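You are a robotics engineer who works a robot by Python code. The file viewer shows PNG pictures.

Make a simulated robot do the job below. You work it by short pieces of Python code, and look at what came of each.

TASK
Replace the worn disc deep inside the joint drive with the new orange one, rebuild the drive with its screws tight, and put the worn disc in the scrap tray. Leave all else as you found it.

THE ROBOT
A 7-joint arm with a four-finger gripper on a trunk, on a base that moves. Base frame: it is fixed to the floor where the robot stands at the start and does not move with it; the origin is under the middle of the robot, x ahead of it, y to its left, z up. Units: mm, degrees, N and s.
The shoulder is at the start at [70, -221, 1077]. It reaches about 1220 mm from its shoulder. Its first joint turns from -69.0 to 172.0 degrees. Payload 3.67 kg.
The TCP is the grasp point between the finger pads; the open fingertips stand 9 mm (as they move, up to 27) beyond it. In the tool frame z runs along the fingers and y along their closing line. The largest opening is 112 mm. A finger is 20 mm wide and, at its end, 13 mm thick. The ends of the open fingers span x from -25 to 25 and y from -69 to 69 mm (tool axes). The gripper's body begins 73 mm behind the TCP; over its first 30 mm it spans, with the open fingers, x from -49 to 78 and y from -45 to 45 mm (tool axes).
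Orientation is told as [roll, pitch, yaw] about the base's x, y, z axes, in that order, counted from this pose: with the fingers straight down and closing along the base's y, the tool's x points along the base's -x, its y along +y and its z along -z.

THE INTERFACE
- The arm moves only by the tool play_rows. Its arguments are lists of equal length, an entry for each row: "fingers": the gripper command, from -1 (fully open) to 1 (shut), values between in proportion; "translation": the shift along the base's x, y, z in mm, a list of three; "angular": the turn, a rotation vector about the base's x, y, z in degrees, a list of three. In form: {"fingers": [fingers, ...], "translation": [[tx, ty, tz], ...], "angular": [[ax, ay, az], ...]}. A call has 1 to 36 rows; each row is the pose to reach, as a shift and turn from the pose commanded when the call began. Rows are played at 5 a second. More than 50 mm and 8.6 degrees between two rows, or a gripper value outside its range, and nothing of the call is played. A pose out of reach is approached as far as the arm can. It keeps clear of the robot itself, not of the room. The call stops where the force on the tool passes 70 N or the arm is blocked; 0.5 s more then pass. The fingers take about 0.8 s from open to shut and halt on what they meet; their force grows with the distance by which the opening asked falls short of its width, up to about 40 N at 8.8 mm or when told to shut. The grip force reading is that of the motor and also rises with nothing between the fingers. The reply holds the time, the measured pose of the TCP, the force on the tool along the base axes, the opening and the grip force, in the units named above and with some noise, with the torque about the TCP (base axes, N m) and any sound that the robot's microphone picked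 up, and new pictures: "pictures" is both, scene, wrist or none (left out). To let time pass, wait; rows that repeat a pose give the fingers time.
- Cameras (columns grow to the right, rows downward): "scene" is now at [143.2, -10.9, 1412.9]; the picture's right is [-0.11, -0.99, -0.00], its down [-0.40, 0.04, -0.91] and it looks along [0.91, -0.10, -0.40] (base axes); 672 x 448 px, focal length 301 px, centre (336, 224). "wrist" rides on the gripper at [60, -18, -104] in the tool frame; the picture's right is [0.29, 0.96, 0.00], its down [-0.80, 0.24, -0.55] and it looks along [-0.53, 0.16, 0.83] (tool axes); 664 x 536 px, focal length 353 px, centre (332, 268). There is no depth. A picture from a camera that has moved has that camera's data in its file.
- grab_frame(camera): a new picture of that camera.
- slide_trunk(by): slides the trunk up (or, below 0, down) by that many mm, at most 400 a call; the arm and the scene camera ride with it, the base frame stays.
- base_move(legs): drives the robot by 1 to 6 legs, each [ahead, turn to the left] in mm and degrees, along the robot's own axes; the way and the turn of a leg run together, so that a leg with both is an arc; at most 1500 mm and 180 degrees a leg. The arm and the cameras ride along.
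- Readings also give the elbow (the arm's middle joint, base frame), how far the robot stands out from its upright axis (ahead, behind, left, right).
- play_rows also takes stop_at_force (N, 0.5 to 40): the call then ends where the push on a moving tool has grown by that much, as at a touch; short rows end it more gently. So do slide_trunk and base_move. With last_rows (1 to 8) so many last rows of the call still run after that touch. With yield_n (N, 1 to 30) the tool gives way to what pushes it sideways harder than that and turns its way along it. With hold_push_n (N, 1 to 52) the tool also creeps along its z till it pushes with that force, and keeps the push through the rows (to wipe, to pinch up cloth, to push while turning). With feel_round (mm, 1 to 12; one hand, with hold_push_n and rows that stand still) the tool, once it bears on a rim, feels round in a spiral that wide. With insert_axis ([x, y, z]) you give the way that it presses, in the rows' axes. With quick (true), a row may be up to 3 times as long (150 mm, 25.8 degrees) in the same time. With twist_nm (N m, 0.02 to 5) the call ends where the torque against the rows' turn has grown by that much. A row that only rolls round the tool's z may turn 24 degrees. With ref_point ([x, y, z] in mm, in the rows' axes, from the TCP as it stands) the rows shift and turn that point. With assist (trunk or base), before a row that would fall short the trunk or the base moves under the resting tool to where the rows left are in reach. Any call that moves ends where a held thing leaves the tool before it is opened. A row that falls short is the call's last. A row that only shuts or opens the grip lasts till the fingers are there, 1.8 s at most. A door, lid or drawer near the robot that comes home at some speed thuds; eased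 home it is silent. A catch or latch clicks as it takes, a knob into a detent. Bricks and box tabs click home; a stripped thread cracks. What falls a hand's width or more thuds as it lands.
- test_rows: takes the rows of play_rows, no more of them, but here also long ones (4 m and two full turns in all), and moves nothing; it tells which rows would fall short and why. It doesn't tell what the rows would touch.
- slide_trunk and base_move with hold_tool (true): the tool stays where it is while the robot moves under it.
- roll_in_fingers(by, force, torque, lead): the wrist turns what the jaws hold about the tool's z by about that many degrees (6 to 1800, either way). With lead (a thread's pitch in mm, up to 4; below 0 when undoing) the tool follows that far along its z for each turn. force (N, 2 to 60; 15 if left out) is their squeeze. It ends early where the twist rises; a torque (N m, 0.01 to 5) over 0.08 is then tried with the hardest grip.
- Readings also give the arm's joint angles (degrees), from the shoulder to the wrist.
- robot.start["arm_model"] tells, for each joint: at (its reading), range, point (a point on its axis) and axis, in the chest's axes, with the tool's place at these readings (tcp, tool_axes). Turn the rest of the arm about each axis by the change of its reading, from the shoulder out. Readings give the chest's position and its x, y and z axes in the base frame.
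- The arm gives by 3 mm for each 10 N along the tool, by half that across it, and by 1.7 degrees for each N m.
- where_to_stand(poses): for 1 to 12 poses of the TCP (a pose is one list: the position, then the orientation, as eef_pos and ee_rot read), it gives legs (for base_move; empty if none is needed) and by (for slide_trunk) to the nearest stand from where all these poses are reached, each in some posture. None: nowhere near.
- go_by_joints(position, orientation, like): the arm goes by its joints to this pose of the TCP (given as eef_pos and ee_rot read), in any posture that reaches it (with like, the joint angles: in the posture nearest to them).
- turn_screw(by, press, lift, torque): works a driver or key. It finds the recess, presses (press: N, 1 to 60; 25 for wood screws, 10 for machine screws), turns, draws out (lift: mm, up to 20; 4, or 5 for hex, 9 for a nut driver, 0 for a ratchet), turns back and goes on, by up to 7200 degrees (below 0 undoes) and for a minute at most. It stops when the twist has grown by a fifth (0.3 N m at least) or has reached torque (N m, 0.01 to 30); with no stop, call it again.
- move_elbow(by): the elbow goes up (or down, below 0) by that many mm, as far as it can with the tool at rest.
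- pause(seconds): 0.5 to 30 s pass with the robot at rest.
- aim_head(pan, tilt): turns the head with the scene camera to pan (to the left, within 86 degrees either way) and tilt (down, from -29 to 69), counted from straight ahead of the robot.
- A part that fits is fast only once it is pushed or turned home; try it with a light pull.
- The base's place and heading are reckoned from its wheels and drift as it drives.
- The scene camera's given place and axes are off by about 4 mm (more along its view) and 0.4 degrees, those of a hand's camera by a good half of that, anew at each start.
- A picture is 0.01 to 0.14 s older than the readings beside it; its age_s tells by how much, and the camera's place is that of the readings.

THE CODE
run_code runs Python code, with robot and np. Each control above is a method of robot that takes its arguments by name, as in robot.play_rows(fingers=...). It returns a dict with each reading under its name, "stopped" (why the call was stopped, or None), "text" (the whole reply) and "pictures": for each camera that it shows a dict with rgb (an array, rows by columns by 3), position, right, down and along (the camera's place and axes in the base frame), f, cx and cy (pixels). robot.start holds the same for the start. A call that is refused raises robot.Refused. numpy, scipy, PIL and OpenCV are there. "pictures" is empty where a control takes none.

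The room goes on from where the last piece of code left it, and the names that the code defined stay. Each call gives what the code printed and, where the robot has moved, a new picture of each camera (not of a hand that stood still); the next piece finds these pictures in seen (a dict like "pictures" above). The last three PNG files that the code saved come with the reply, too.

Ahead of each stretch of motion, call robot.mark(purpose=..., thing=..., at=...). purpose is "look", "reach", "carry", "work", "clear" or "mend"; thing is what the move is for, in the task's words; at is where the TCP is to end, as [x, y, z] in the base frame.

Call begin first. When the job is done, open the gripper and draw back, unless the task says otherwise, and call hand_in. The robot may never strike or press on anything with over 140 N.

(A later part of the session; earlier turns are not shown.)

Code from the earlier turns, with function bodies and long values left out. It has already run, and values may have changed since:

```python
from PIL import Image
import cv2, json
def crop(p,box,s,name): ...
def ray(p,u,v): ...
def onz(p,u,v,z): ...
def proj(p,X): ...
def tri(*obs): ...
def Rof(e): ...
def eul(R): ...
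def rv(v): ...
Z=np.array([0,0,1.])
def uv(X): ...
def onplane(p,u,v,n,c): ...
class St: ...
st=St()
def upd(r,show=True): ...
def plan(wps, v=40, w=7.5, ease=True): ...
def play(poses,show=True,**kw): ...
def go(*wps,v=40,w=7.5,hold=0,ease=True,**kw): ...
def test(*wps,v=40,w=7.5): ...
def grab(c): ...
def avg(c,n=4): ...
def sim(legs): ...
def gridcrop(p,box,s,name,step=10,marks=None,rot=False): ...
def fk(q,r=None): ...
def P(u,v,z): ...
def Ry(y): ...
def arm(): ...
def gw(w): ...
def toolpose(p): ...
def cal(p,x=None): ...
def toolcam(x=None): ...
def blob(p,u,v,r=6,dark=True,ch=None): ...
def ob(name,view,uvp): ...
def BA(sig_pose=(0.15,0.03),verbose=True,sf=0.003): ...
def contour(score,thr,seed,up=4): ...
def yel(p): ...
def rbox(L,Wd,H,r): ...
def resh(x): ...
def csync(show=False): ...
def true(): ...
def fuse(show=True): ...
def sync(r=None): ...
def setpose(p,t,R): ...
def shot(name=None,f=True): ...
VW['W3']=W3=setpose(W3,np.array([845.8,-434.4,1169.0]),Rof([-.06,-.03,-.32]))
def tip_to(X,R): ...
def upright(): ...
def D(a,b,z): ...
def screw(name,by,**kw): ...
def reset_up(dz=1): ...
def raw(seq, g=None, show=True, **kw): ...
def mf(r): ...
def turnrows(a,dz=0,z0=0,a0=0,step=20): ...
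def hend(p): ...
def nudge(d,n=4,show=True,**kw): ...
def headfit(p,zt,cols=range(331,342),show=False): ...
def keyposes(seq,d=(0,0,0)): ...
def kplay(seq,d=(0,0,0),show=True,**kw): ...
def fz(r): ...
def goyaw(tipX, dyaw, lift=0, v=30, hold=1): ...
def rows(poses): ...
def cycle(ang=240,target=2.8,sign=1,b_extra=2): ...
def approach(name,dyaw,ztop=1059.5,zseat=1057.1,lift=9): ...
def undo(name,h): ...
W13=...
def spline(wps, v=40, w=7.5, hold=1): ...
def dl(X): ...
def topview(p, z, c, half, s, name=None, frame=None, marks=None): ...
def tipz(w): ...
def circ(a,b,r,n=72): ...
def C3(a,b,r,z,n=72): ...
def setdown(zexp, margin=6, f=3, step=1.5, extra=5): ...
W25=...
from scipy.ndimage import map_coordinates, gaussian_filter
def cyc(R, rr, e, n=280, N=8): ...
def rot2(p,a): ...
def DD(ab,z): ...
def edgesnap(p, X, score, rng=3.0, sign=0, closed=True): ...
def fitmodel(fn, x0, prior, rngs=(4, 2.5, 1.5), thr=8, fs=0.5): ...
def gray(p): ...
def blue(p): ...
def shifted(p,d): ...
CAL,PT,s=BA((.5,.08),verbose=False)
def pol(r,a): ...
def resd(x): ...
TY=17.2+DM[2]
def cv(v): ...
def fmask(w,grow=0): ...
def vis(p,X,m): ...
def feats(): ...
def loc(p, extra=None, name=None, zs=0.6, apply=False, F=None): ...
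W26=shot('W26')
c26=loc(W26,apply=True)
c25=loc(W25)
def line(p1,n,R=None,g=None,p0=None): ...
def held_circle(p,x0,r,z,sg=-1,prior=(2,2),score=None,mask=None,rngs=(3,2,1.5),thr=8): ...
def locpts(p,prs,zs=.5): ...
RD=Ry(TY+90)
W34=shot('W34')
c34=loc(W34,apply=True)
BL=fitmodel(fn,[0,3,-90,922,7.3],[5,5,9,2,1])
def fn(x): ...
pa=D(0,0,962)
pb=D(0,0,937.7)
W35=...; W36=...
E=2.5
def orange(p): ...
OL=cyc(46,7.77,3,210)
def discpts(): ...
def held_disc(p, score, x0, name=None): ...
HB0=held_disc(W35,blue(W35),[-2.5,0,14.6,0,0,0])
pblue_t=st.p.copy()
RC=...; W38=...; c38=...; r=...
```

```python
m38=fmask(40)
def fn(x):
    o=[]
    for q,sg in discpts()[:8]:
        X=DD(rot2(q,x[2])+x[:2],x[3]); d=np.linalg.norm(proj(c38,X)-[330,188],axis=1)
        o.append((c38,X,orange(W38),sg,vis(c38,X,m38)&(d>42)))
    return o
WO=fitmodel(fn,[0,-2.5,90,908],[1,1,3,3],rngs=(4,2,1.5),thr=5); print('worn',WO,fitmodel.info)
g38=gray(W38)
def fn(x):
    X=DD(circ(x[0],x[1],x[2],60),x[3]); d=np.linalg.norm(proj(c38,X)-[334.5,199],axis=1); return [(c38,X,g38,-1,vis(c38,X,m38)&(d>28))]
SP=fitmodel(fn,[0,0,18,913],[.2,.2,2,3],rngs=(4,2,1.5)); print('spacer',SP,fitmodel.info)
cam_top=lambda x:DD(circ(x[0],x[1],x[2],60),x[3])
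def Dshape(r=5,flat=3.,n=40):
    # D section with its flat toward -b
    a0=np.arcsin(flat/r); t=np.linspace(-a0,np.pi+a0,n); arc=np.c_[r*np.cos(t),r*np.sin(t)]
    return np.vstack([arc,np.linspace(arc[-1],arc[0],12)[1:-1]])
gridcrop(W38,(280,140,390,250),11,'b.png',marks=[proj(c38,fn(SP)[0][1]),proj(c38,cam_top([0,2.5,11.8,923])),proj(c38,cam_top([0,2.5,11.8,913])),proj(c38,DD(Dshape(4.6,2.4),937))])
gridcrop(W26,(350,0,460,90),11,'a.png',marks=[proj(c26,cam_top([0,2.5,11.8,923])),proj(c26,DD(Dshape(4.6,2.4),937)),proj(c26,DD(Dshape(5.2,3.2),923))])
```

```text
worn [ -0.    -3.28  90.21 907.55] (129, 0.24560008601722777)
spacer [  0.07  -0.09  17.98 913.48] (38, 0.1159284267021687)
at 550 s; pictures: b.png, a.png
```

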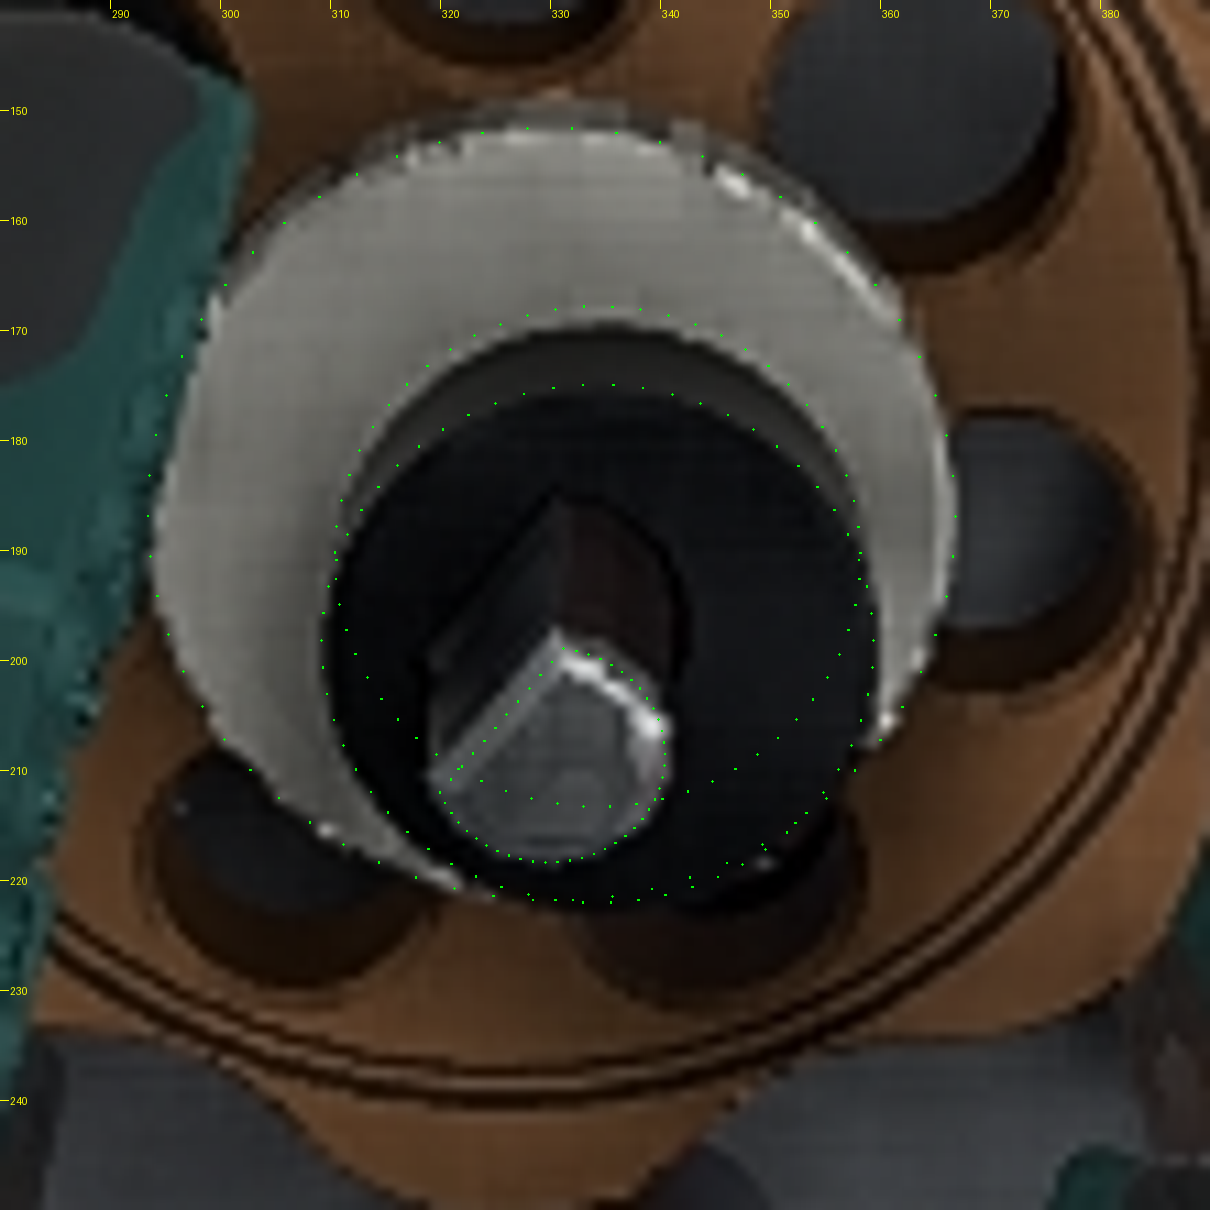

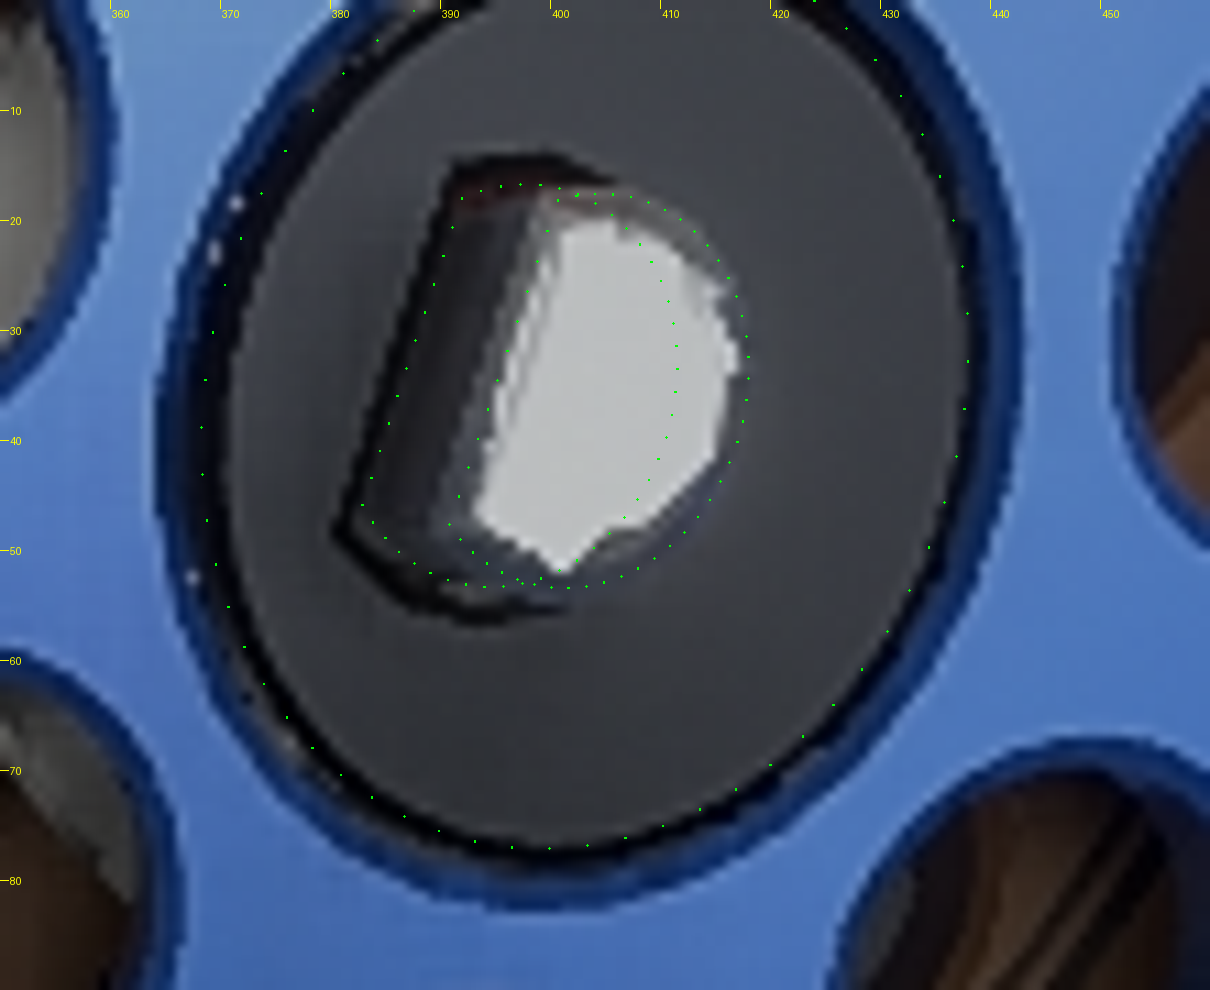

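```python
c38=loc(W38,apply=True)
pa=D(0,2.7,966); pb=D(0,2.7,944.8)
r=play(line(pa,2,RC,gw(31))+line(pb,5,RC,gw(31),p0=pa),stop_at_force=3)
if not r['stopped']:
    r=play([(st.p.copy(),st.R,1.)]); W39=shot(f=False); pcam=st.p.copy()
    if r['grasp_force']>20 and 17<r['width']<26:
        robot.mark(purpose='carry',thing='black cam',at=P(785,-500,869).tolist())
        r=play([(pcam+Z*z,st.R,st.g) for z in (1,2.5,5,8,12,16,21,27,33,33)],stop_at_force=8)
    W40=shot(f=False); Image.fromarray(np.hstack([np.array(gridcrop(w,(280,140,400,280),6,'a.png',20)) for w in (W39,W40)])).save('a.png')
```

```text
loc offset [-0.36  0.18 -0.19] yaw -0.22 (235, 0.4940699265268564) tcp in drive [ -0.99   2.53 975.05]
t 551.9 pos [925.4, -403.2, 943.2] rot [0.0, 0.4, 39.6] F [-0.4, -0.3, -0.5] M [0.03, -0.01, -0.04] w 30.9 gf 0.0 stop None
    joints allow a turn about the tool's z of: [130.0, -210.0]
t 552.6 pos [925.3, -403.2, 943.2] rot [0.5, 0.1, 39.6] F [0.3, -0.1, 0.1] M [0.0, 0.01, -0.01] w 21.2 gf 39.5 stop None
    mean force: [-0.43, -0.2, 0.14] | joints allow a turn about the tool's z of: [130.0, -210.0]
t 554.9 pos [925.7, -404.3, 977.2] rot [0.5, 0.0, 39.6] F [-0.1, 0.6, 0.0] M [0.03, -0.01, -0.03] w 21.2 gf 39.5 stop None
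    joints allow a turn about the tool's z of: [130.0, -210.0]
at 555 s; pictures: scene, wrist, a.png
```

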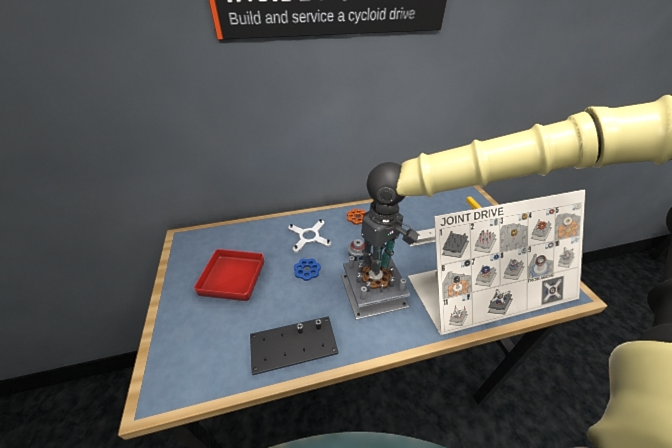

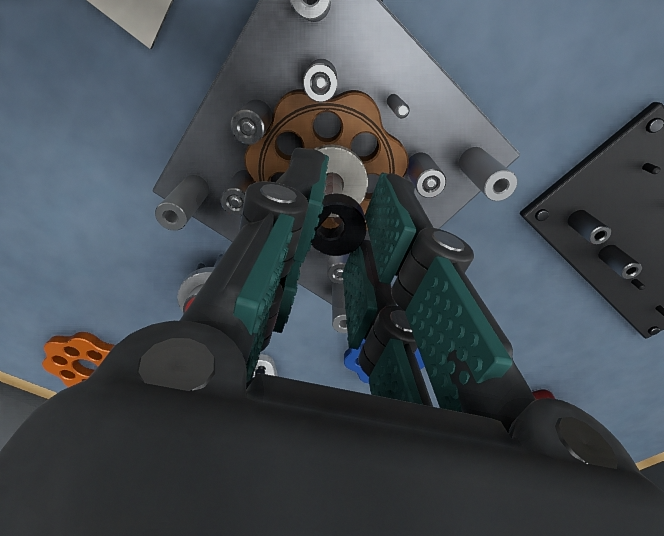

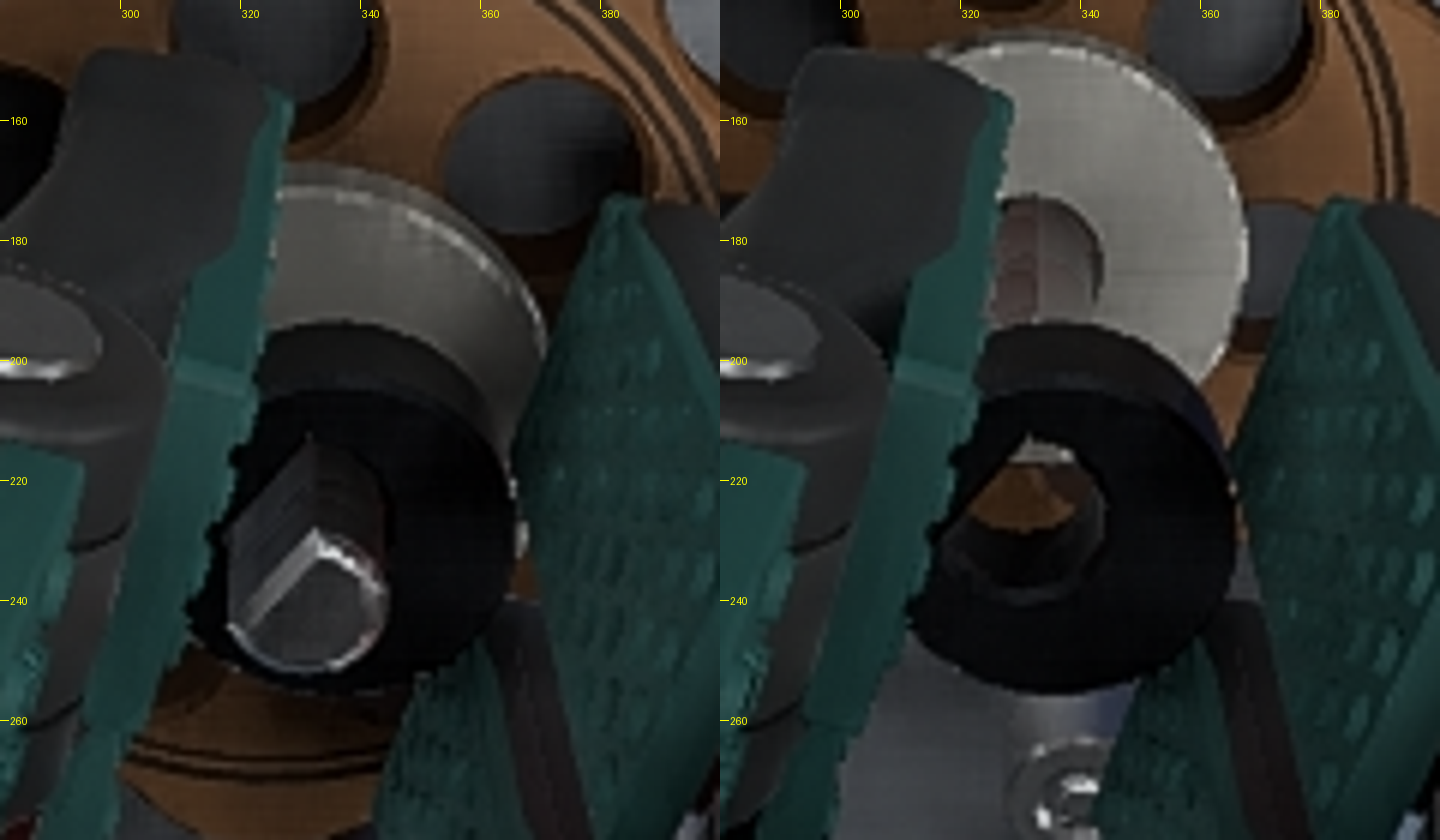

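```python
c39=loc(W39); c40=loc(W40); print(eul(c39['R']),eul(c40['R']))
pcam_t=P(785,-500,0)
r=play(spline([(st.p+Z*5,None,None),(P(778,-580,982),None,None),(P(784,-510,945),None,None),(pcam_t+Z*875,None,None)],v=[10,28,26,18],hold=0)); fuse()
r=setdown(867,f=3,extra=4); pcam_t=st.p.copy(); Rcam_t=st.R.copy()
if r['stopped'] or r['contact_force'][2]>1:
    robot.mark(purpose='clear',thing='black cam',at=(st.p+Z*30).tolist())
    W41a=shot(f=False)
    r=play([(st.p.copy(),st.R,gw(34))],show=False); W41=shot(f=False)
    robot.mark(purpose='reach',thing='worn disc',at=D(0,0,923).tolist())
    r=play(spline([(st.p+Z*35,None,None),(P(784,-515,965),Ry(TY+40),gw(50)),(P(775,-620,985),Ry(TY+80),gw(85)),(D(0,0,968),RD,gw(90))],v=[15,28,28,18],hold=2)); arm()
    W42=shot('W42'); c42=loc(W42,name='a.png',apply=True); Image.fromarray(np.hstack([np.array(gridcrop(w,(280,140,400,280),6,'b.png',20)) for w in (W41a,W41)])).save('b.png')
```

```text
loc offset [ 0.43  0.03 -0.41] yaw -0.01 (194, 0.4615832889054529) tcp in drive [  0.43   2.73 944.39]
loc offset [ 0.59 -0.04 -0.14] yaw 0.07 (210, 0.3952053690764568) tcp in drive [  0.59   2.66 977.66]
[-0.    0.   39.39] [ 0.    0.   39.47]
t 557.7 pos [894.7, -255.0, 874.0] rot [0.3, 0.1, 39.6] F [-0.7, 0.3, 0.0] M [0.0, -0.03, 0.0] w 21.2 gf 40.0 stop None
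    joints allow a turn about the tool's z of: [210.0, -220.0]
  innov [-0.44  0.02 -1.  ] [-0.1  -0.11 -0.12] [0.2  0.32 0.15] -> est [ 784.9  -500.02  874.78] [ 0.14  0.05 39.47]
touch [ 784.9  -500.02  868.2 ] F [0.0, 0.3, 0.8] w 21.2 
t 564.0 pos [927.0, -407.3, 967.3] rot [0.3, 0.0, 106.8] F [0.2, -0.6, 0.4] M [-0.02, 0.01, 0.0] w 90.0 gf 0.1 stop None
    mean force: [0.28, 0.08, 0.24] | joints allow a turn about the tool's z of: [200.0, -140.0]
q [118.7, 53.9, 49.3, 124.0, -85.0, -67.3, -27.2] elbow [  539.   -1032.65  1372.45] wrist [ 772.49 -653.75 1188.82] forearm-card 132 tcp uv [ 772.   -655.16  967.3 ]
  innov [ 0.85 -0.79 -0.7 ] [ 2.23 -1.58 -1.54] [-0.14  0.17 -0.07] -> est [ 772.07 -655.07  967.33] [  0.09   0.04 106.87]
loc offset [ 0.5  -0.32 -0.17] yaw -0.13 (393, 0.39017298376192733) tcp in drive [  1.41  -1.03 967.16]
at 564 s; pictures: scene, wrist, a.png, b.png
```

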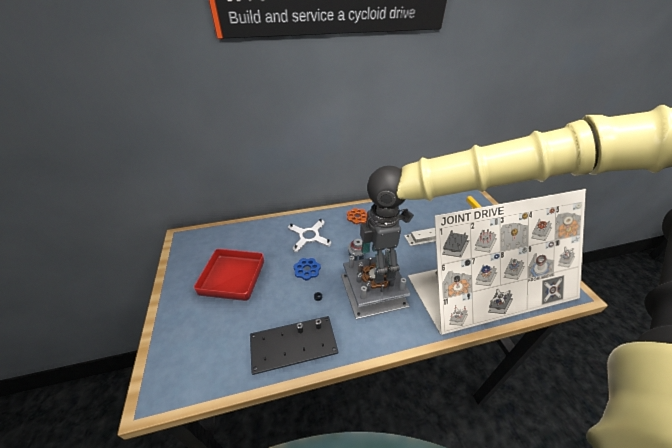

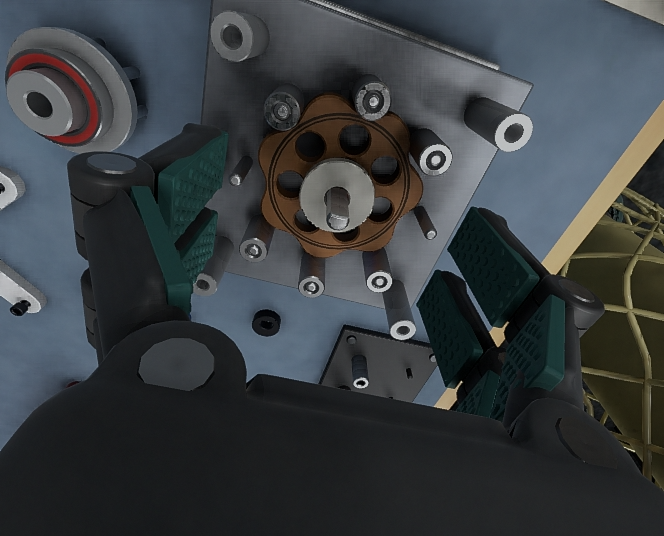

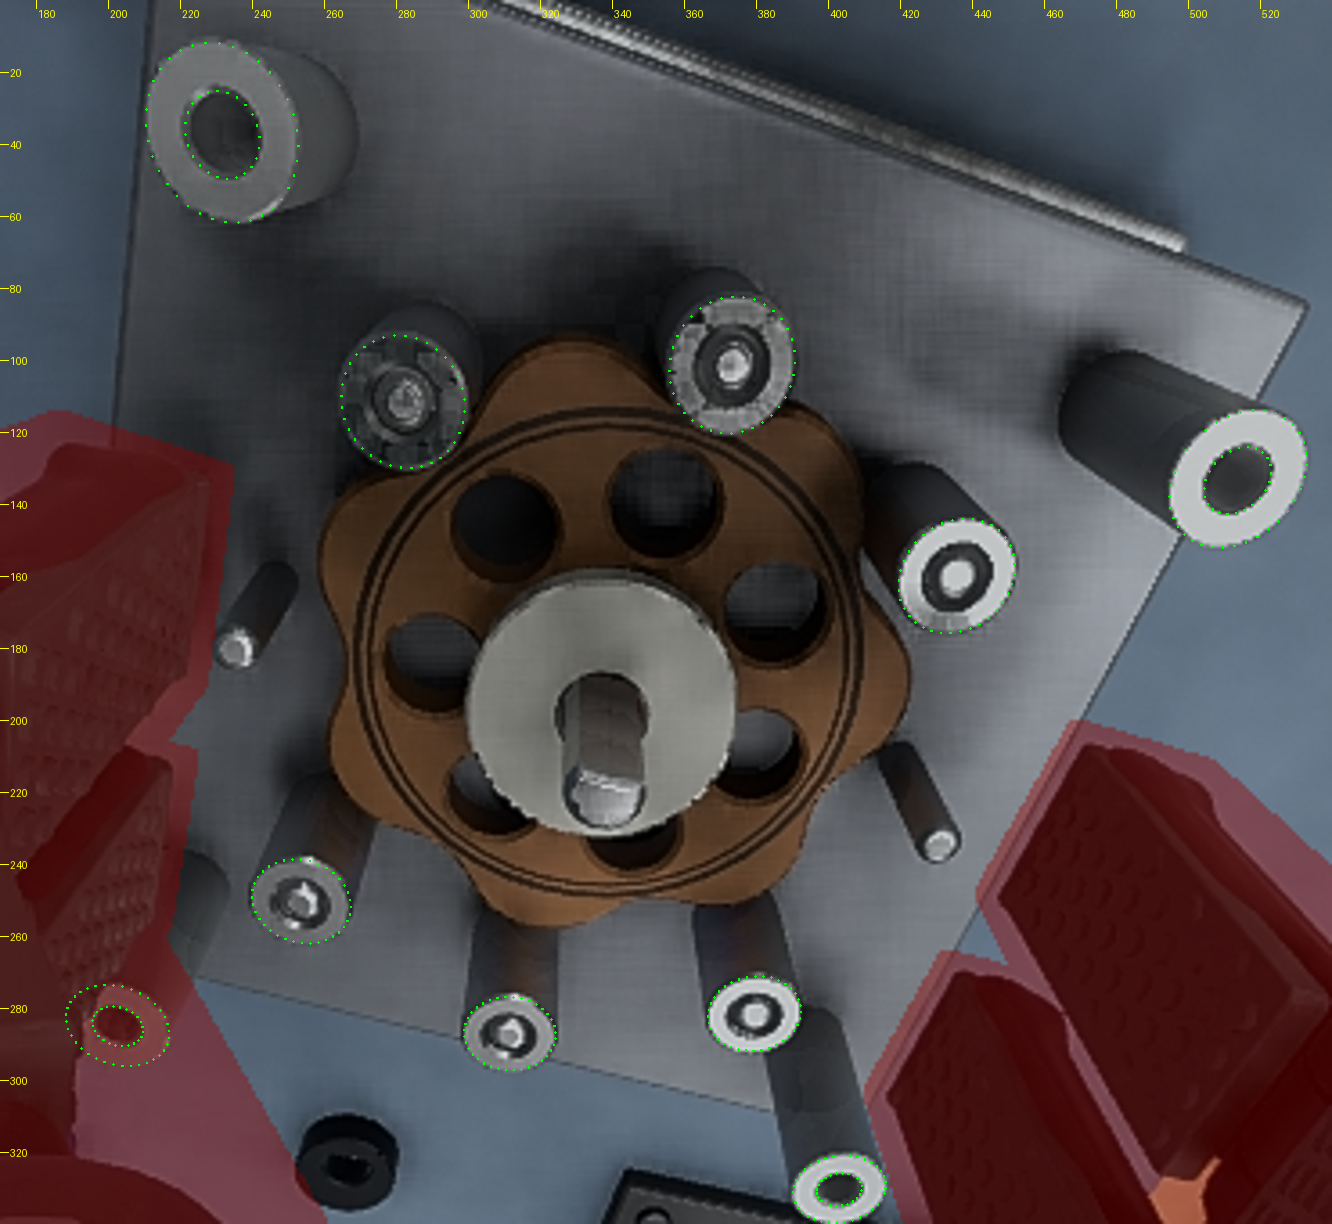

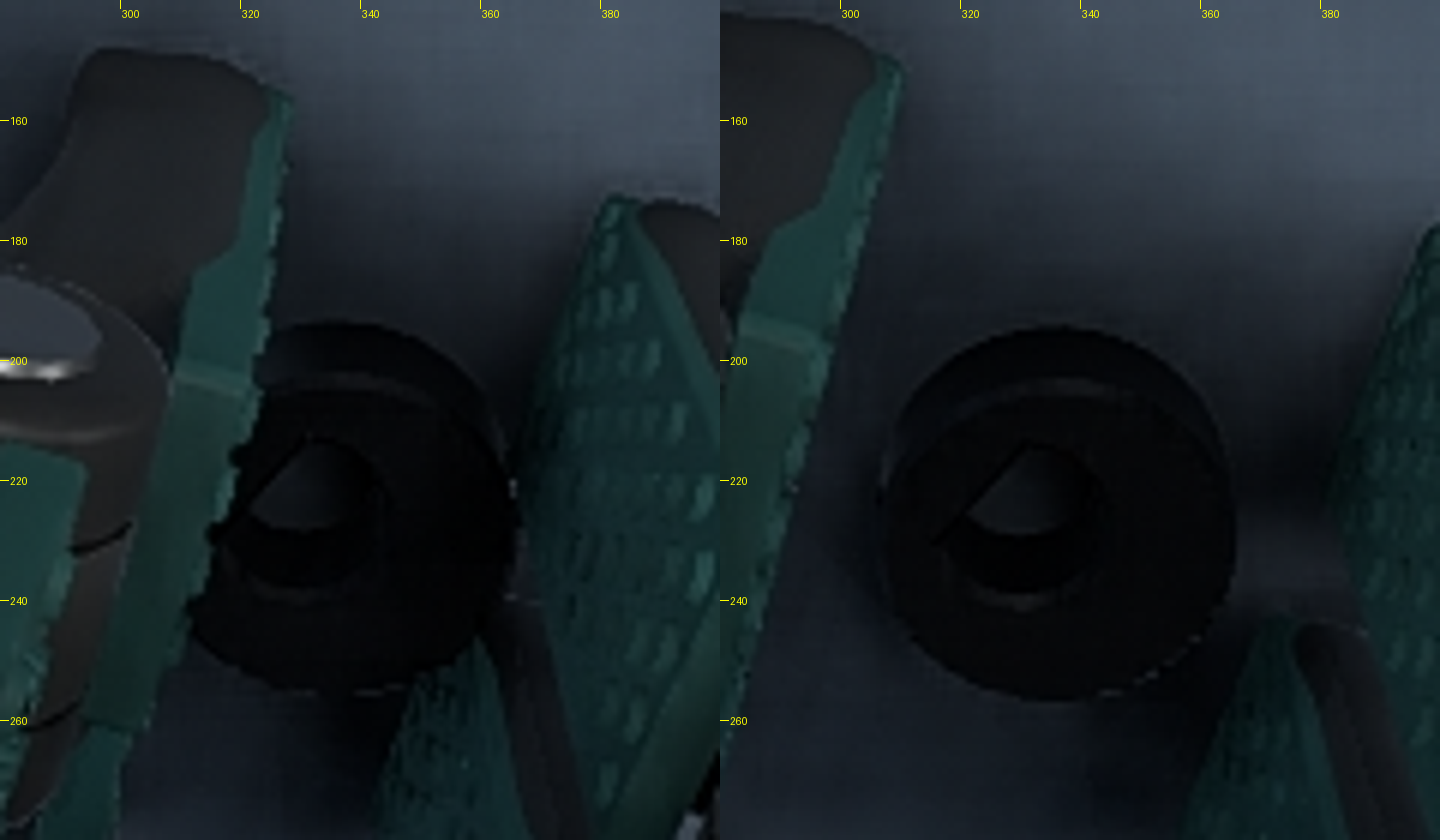

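```python
m42=fmask(90)
def fn(x):
    o=[]
    for q,sg in discpts()[:8]:
        X=DD(rot2(q,x[2])+x[:2],x[3]); d=np.linalg.norm(proj(c38,X)-[330,188],axis=1)
        o.append((c38,X,orange(W38),sg,vis(c38,X,m38)&(d>42)))
        d=np.linalg.norm(proj(c42,X)-[337,196],axis=1); o.append((c42,X,orange(W42),sg,d>42))
    return o
WO=fitmodel(fn,[0,-2.5,90,908],[1,1,3,3],rngs=(4,2,1.5),thr=5); print('worn',WO,fitmodel.info)
pa=D(0,0,958); pb=D(0,0,923.2)
r=play(line(pa,2,RD,gw(89))+line(pb,8,RD,gw(89),p0=pa),stop_at_force=3)
if not r['stopped']:
    r=play([(st.p.copy(),st.R,gw(70))]); W43=shot(f=False); pworn=st.p.copy()
    if r['grasp_force']>20 and 78<r['width']<84:
        robot.mark(purpose='carry',thing='worn disc with the spacer on it',at=P(790,-400,863).tolist())
        r=play([(pworn+Z*z,st.R,st.g) for z in (1,2.5,5,8,11,14,17,20,23,26,29,32,36,41,46,48,48)],stop_at_force=8)
    W44=shot(f=False); gridcrop(W44,(170,60,540,380),3.5,'a.png',20)
    S44=avg('scene'); gridcrop(S44,(335,220,420,320),10,'c.png')
```

```text
worn [  0.12  -3.19  90.11 907.05] (326, 0.2805911694074495)
t 566.5 pos [924.9, -406.1, 923.0] rot [-0.3, 0.1, 107.3] F [0.1, -0.8, 0.9] M [0.0, 0.01, 0.03] w 89.3 gf 0.0 stop None
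    joints allow a turn about the tool's z of: [190.0, -140.0]
t 567.1 pos [925.0, -405.6, 922.9] rot [-0.2, 0.1, 107.3] F [-1.2, -0.7, 0.9] M [-0.03, -0.03, 0.0] w 80.5 gf 37.6 stop None
    mean force: [-0.22, 0.27, 0.4] | joints allow a turn about the tool's z of: [190.0, -140.0]
t 571.0 pos [924.9, -406.0, 971.3] rot [-0.3, 0.1, 107.3] F [-1.2, -0.1, -0.9] M [0.01, 0.0, 0.0] w 80.5 gf 37.4 stop None
    joints allow a turn about the tool's z of: [200.0, -140.0]
at 571 s; pictures: scene, wrist, a.png, c.png
```

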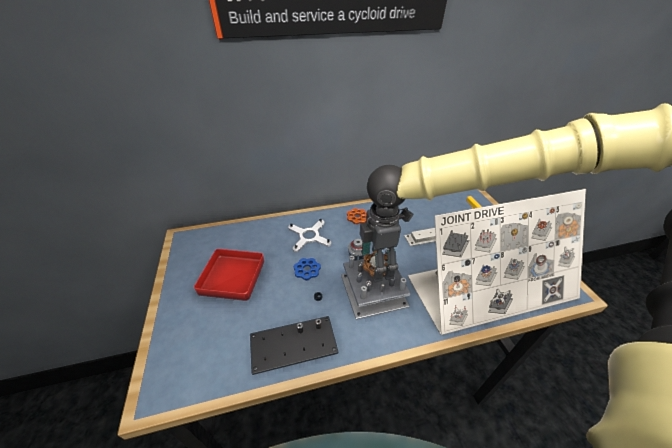

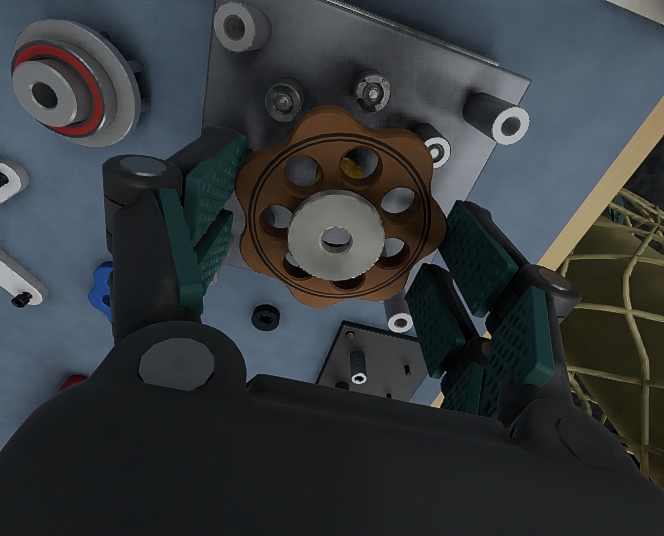

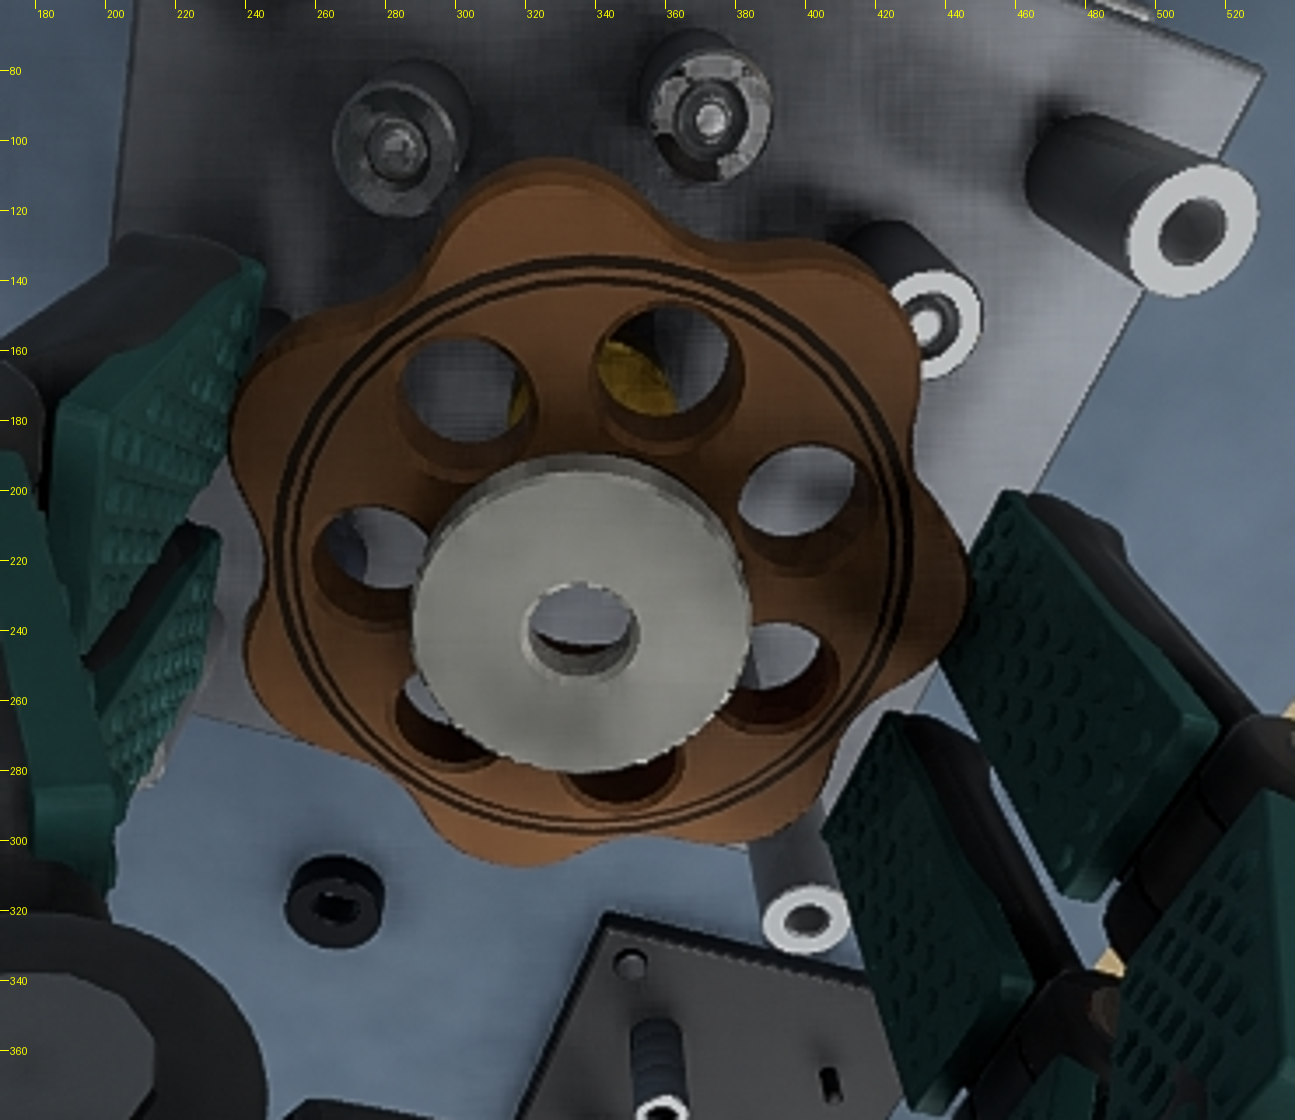

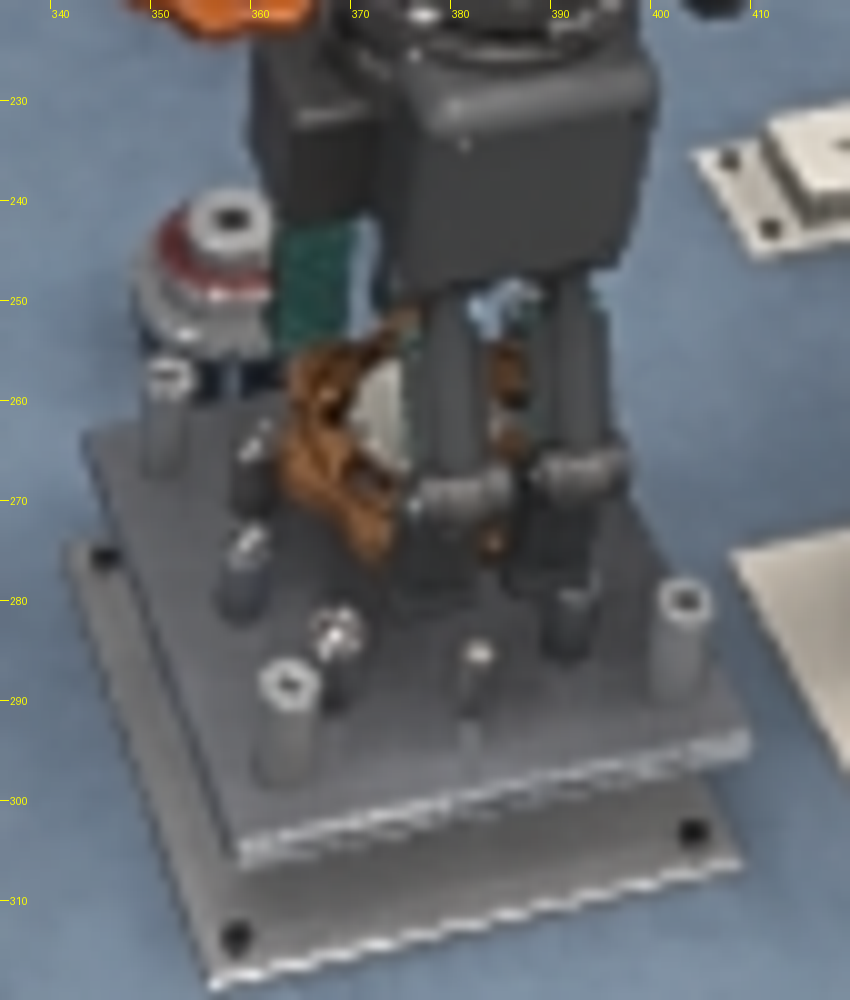

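```python
def held_disc(p,score,x0,name=None,inner=None,thr=6):
    tc=toolcam()
    def pts(x,q): return np.c_[rot2(q,x[3]),np.zeros(len(q))]@rv([x[4],x[5],0]).T+x[:3]
    def fn(x):
        o=[]
        for q,sg in discpts():
            X=pts(x,q); o.append((tc,X,score,sg,None if inner is None else np.linalg.norm(proj(tc,X)-inner[:2],axis=1)>inner[2]))
        return o
    x=fitmodel(fn,x0,[3,3,2,5,1.5,1.5],rngs=(5,3,1.5),thr=thr)
    if name: gridcrop(p,(200,80,480,340),4.5,name,20,marks=[proj(tc,c[1]) for c in fn(x)])
    print('held',x,fitmodel.info); return x
HW=held_disc(W43,orange(W43),[3,0,15.6,180,0,0],inner=np.array([336,235,52]),thr=4); HW2=held_disc(W44,orange(W44),HW,inner=np.array([336,235,52]),thr=4)
c43=loc(W43); c44=loc(W44)
pworn_t=P(790,-400,0)
r=play(spline([(st.p+Z*5,None,None),(P(778,-560,975),None,None),(P(788,-420,925),None,None),(pworn_t+Z*870,None,None)],v=[8,24,24,16],hold=0)); fuse()
r=setdown(862,f=3,extra=4); pworn_t=st.p.copy()
# the new disc
def world_disc(views,x0,prior=(4,4,8,1.5),score=orange,name=None):
    def fn(x): return [(c,np.c_[rot2(q,x[2])+x[:2],np.full(len(q),x[3])],score(w),sg,None if m is None else vis(c,np.c_[rot2(q,x[2])+x[:2],np.full(len(q),x[3])],m)) for c,w,m in views for q,sg in discpts()]
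    x=fitmodel(fn,x0,prior,rngs=(4,2.5,1.5),thr=8); print('disc',uv(np.r_[x[:2],x[3]]),'lobe angle',x[2],fitmodel.info)
    if name:
        c,w,m=views[-1]; q=proj(c,np.r_[x[:2],x[3]]).astype(int); gridcrop(w,(q[0]-130,q[1]-120,q[0]+130,q[1]+120),4.5,name,20,marks=[proj(c,f[1]) for f in fn(x)[-9:]])
    return x
OD=world_disc([(cal(W3),W3,None)],np.r_[PT['or'][:2],17,847])
OD=world_disc([(cal(W13),W13,None)],OD)
```

```text
held [  3.89   0.2   16.19 180.28  -0.35  -0.91] (191, 0.18596107882513704)
held [  4.01   0.14  16.21 180.39  -0.44  -1.16] (205, 0.23675506044687006)
loc offset [-0.13  0.91 -0.12] yaw 0.44 (262, 0.6184314981429351) tcp in drive [ -0.13   0.91 923.08]
loc offset [ 0.39  1.   -0.28] yaw 0.35 (287, 0.4538175337456489) tcp in drive [  0.4    1.   970.92]
t 574.5 pos [870.4, -156.9, 870.4] rot [-0.3, 0.1, 107.3] F [-0.4, 0.0, -1.3] M [-0.01, -0.04, -0.03] w 80.5 gf 37.9 stop None
    joints allow a turn about the tool's z of: [180.0, -160.0]
  innov [-0.7   0.98  0.4 ] [-0.45  0.25  0.67] [-0.09 -0.31  0.44] -> est [ 789.69 -399.67  870.29] [ -0.13   0.08 107.11]
touch [ 789.69 -399.67  863.32] F [-0.6, -0.6, -0.2] w 80.5 
disc [1074.58 -702.59  857.7 ] lobe angle 15.862065121384285 (273, 0.49791568191323193)
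disc [1081.3  -700.54  850.5 ] lobe angle 11.099375338039275 (169, 0.8145786033994022)
at 576 s; pictures: scene, wrist
```

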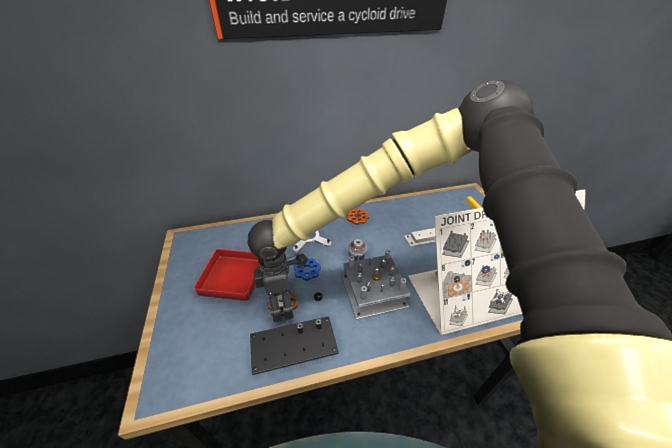

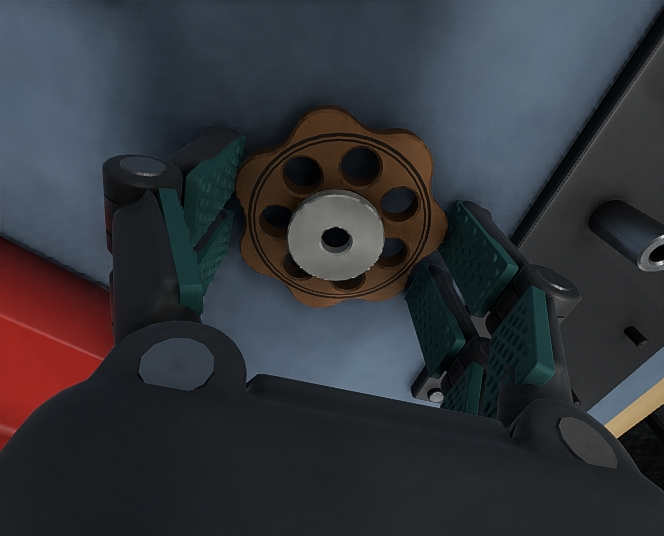

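```python
robot.mark(purpose='clear',thing='worn disc',at=(st.p+Z*30).tolist())
r=play([(st.p.copy(),st.R,gw(91))],show=False); W45=shot(f=False)
RO=Ry(118); po=PT['or']*[1,1,0]-RO@[3.1,0,0]
robot.mark(purpose='reach',thing='new orange disc',at=(po+Z*863).tolist())
r=play(spline([(st.p+Z*32,None,None),(P(860,-450,945),None,gw(94)),(P(1040,-650,945),RO,gw(96)),(po+Z*905,RO,gw(96))],v=[15,35,40,20],hold=2)); arm()
W46=shot('W46'); c46=cal(W46)
OD=world_disc([(c46,W46,None)],np.r_[PT['or'][:2],16,847],name='a.png')
```

```text
t 580.8 pos [1240.6, -361.1, 903.2] rot [-0.2, -0.3, 118.0] F [-0.8, 0.1, 0.4] M [-0.01, -0.01, -0.01] w 94.9 gf 0.0 stop None
    mean force: [0.06, 0.13, 0.39] | joints allow a turn about the tool's z of: [310.0, -100.0]
q [99.8, 34.9, 58.2, 71.3, -72.8, -68.0, -70.6] elbow [ 679.27 -901.57 1294.15] wrist [1084.01 -701.35 1127.11] forearm-card 149 tcp uv [1085.73 -700.48  903.2 ]
  innov [-0.59  0.5  -1.8 ] [0.68 0.42 0.65] [ 0.3  -0.04  0.05] -> est [1086.35 -700.62  904.56] [ -0.1   -0.15 118.03]
disc [1086.99 -704.64  847.64] lobe angle 15.737475389029132 (250, 0.21040269973453798)
at 581 s; pictures: scene, wrist, a.png
```

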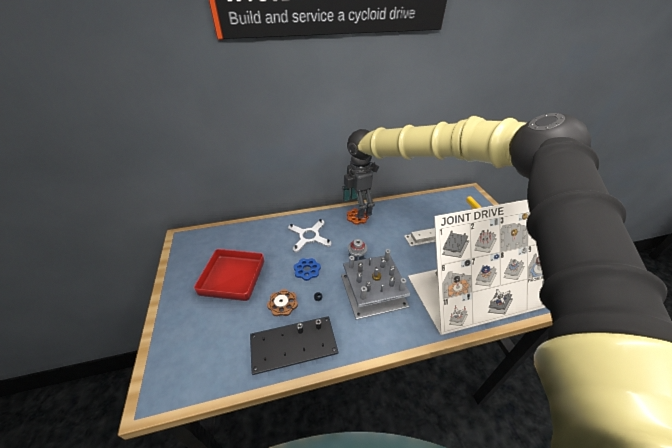

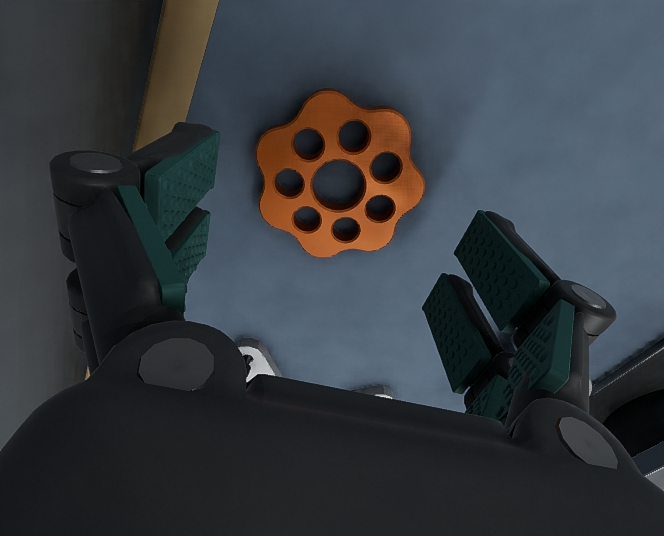

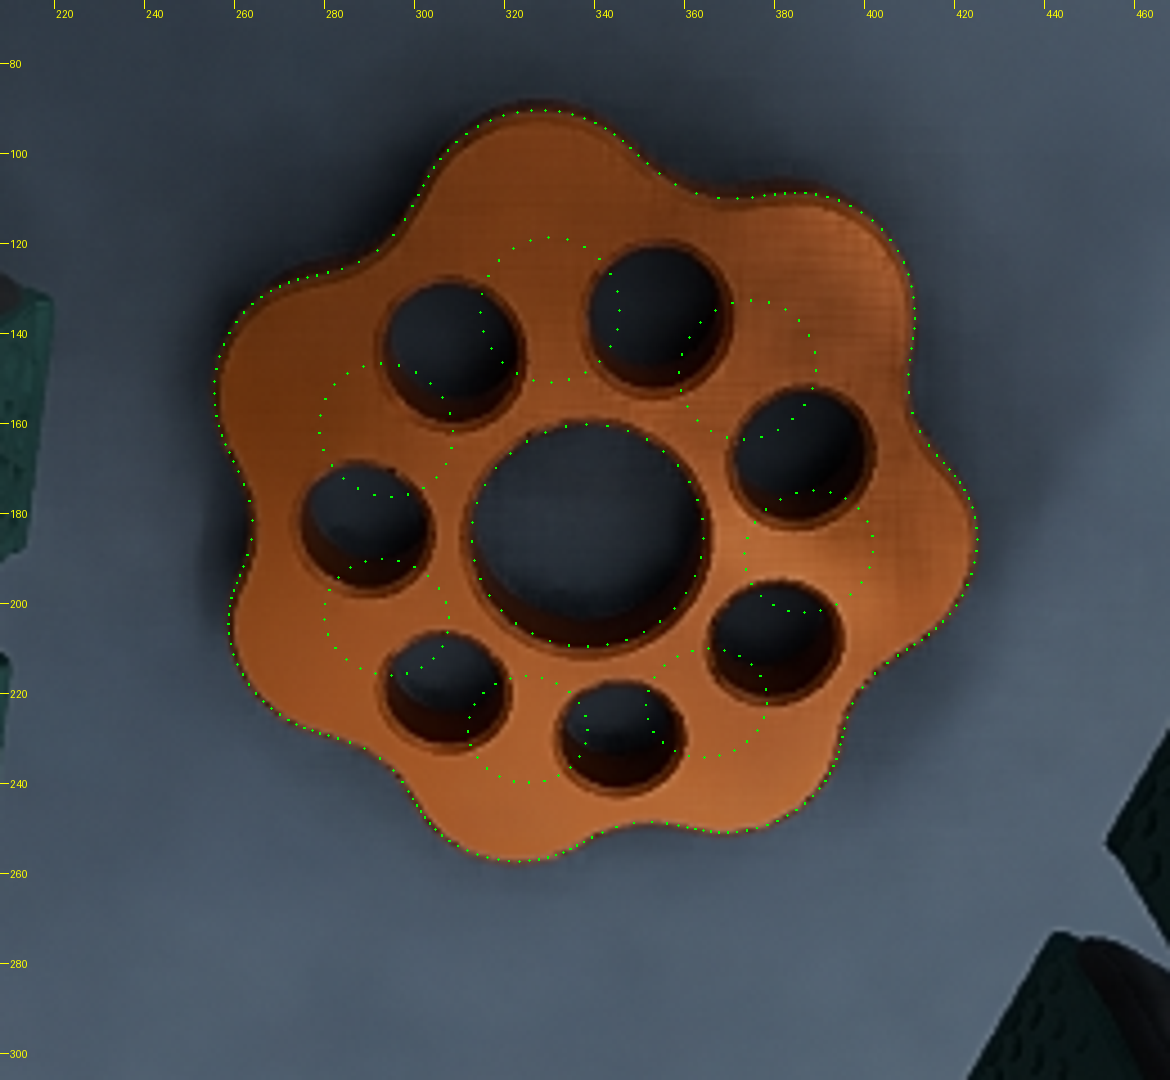

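```python
HPH=180/7
def discpts():
    return [(OL,-1)]+[(circ(*pol(23.5,HPH+k*360/7),6.78,24),1) for k in range(7)]+[(circ(0,0,12.3,36),1)]
OD=world_disc([(c46,W46,None)],OD)
HW=held_disc(W43,orange(W43),HW,inner=np.array([336,235,52]),thr=4)
WO=fitmodel(lambda x:[(c42,DD(rot2(q,x[2])+x[:2],x[3]),orange(W42),sg,np.linalg.norm(proj(c42,DD(rot2(q,x[2])+x[:2],x[3]))-[337,196],axis=1)>42) for q,sg in discpts()[:8]]+[(c38,DD(rot2(q,x[2])+x[:2],x[3]),orange(W38),sg,vis(c38,DD(rot2(q,x[2])+x[:2],x[3]),m38)&(np.linalg.norm(proj(c38,DD(rot2(q,x[2])+x[:2],x[3]))-[330,188],axis=1)>42)) for q,sg in discpts()[:8]],WO,[1,1,3,3],thr=5); print('worn seat',WO,fitmodel.info)
RO=Ry(OD[2]+720/7); po=np.r_[OD[:2],0]-RO@[3.1,0,0]
pa=po+Z*892; pb=po+Z*863.3
r=play(line(pa,2,RO,gw(90))+line(pb,6,RO,gw(89),p0=pa),stop_at_force=3)
if not r['stopped']:
    r=play([(st.p.copy(),st.R,gw(69))]); W47=shot(f=False); HO=held_disc(W47,orange(W47),HW)
    if r['grasp_force']>20 and 78<r['width']<84:
        robot.mark(purpose='carry',thing='new orange disc',at=D(0,0,923).tolist())
        r=play(spline([(st.p+Z*25,None,None),(P(1030,-695,950),None,None),(P(860,-662,985),RD,None),(D(0,0,972),RD,None)],v=[12,30,35,22],hold=2)); arm()
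        W48=shot('W48'); HO=held_disc(W48,orange(W48),HO,name='b.png')
        dm=np.zeros((536,664),np.uint8); cv2.fillPoly(dm,[proj(toolcam(),np.c_[rot2(OL*1.08,HO[3])+HO[:2],np.full(len(OL),HO[2]+4)]).round().astype(np.int32)],1); dm=cv2.dilate(dm,np.ones((9,9),np.uint8))>0
        c48=loc(W48,extra=dm,name='a.png')
```

```text
disc [1086.96 -704.61  847.67] lobe angle 15.799707979876443 (418, 0.18150982714765185)
held [  3.86   0.22  16.06 180.39  -0.24  -0.63] (300, 0.18951242034366483)
worn seat [  0.1   -3.2   89.97 907.03] (516, 0.2634205850183447)
t 583.0 pos [1240.9, -360.9, 862.2] rot [0.1, 0.0, 118.5] F [0.2, 0.6, 0.8] M [0.02, -0.01, -0.02] w 89.4 gf 0.2 stop None
    joints allow a turn about the tool's z of: [310.0, -100.0]
t 583.8 pos [1240.2, -361.3, 863.4] rot [0.1, -0.1, 118.5] F [0.2, 1.0, 0.4] M [0.03, -0.02, -0.02] w 80.7 gf 39.7 stop None
    mean force: [0.37, -0.29, 0.17] | joints allow a turn about the tool's z of: [310.0, -100.0]
held [  2.67   0.3   16.26 179.75  -0.04  -0.52] (417, 0.1554619025633036)
t 587.5 pos [923.8, -407.0, 971.5] rot [0.3, -0.1, 106.8] F [-0.6, -0.2, -0.7] M [-0.03, 0.0, 0.02] w 80.7 gf 39.8 stop None
    mean force: [-0.11, 0.11, -0.87] | joints allow a turn about the tool's z of: [200.0, -140.0]
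q [117.2, 54.8, 51.5, 124.3, -85.4, -68.7, -27.0] elbow [  536.84 -1037.75  1366.67] wrist [ 770.26 -653.56 1194.35] forearm-card 136 tcp uv [ 769.02 -653.96  971.5 ]
  innov [-2.13  0.41 -0.5 ] [-0.15 -0.18  1.22] [ 0.02  0.24 -0.13] -> est [ 770.37 -654.29  972.25] [  0.12  -0.05 106.84]
held [  2.57   0.33  16.52 179.75   0.    -0.75] (414, 0.22256947651597242)
loc offset [ 0.52 -0.19 -0.49] yaw -0.12 (238, 0.3488709968874657) tcp in drive [ -0.26  -0.11 971.76]
at 588 s; pictures: scene, wrist, b.png, a.png
```

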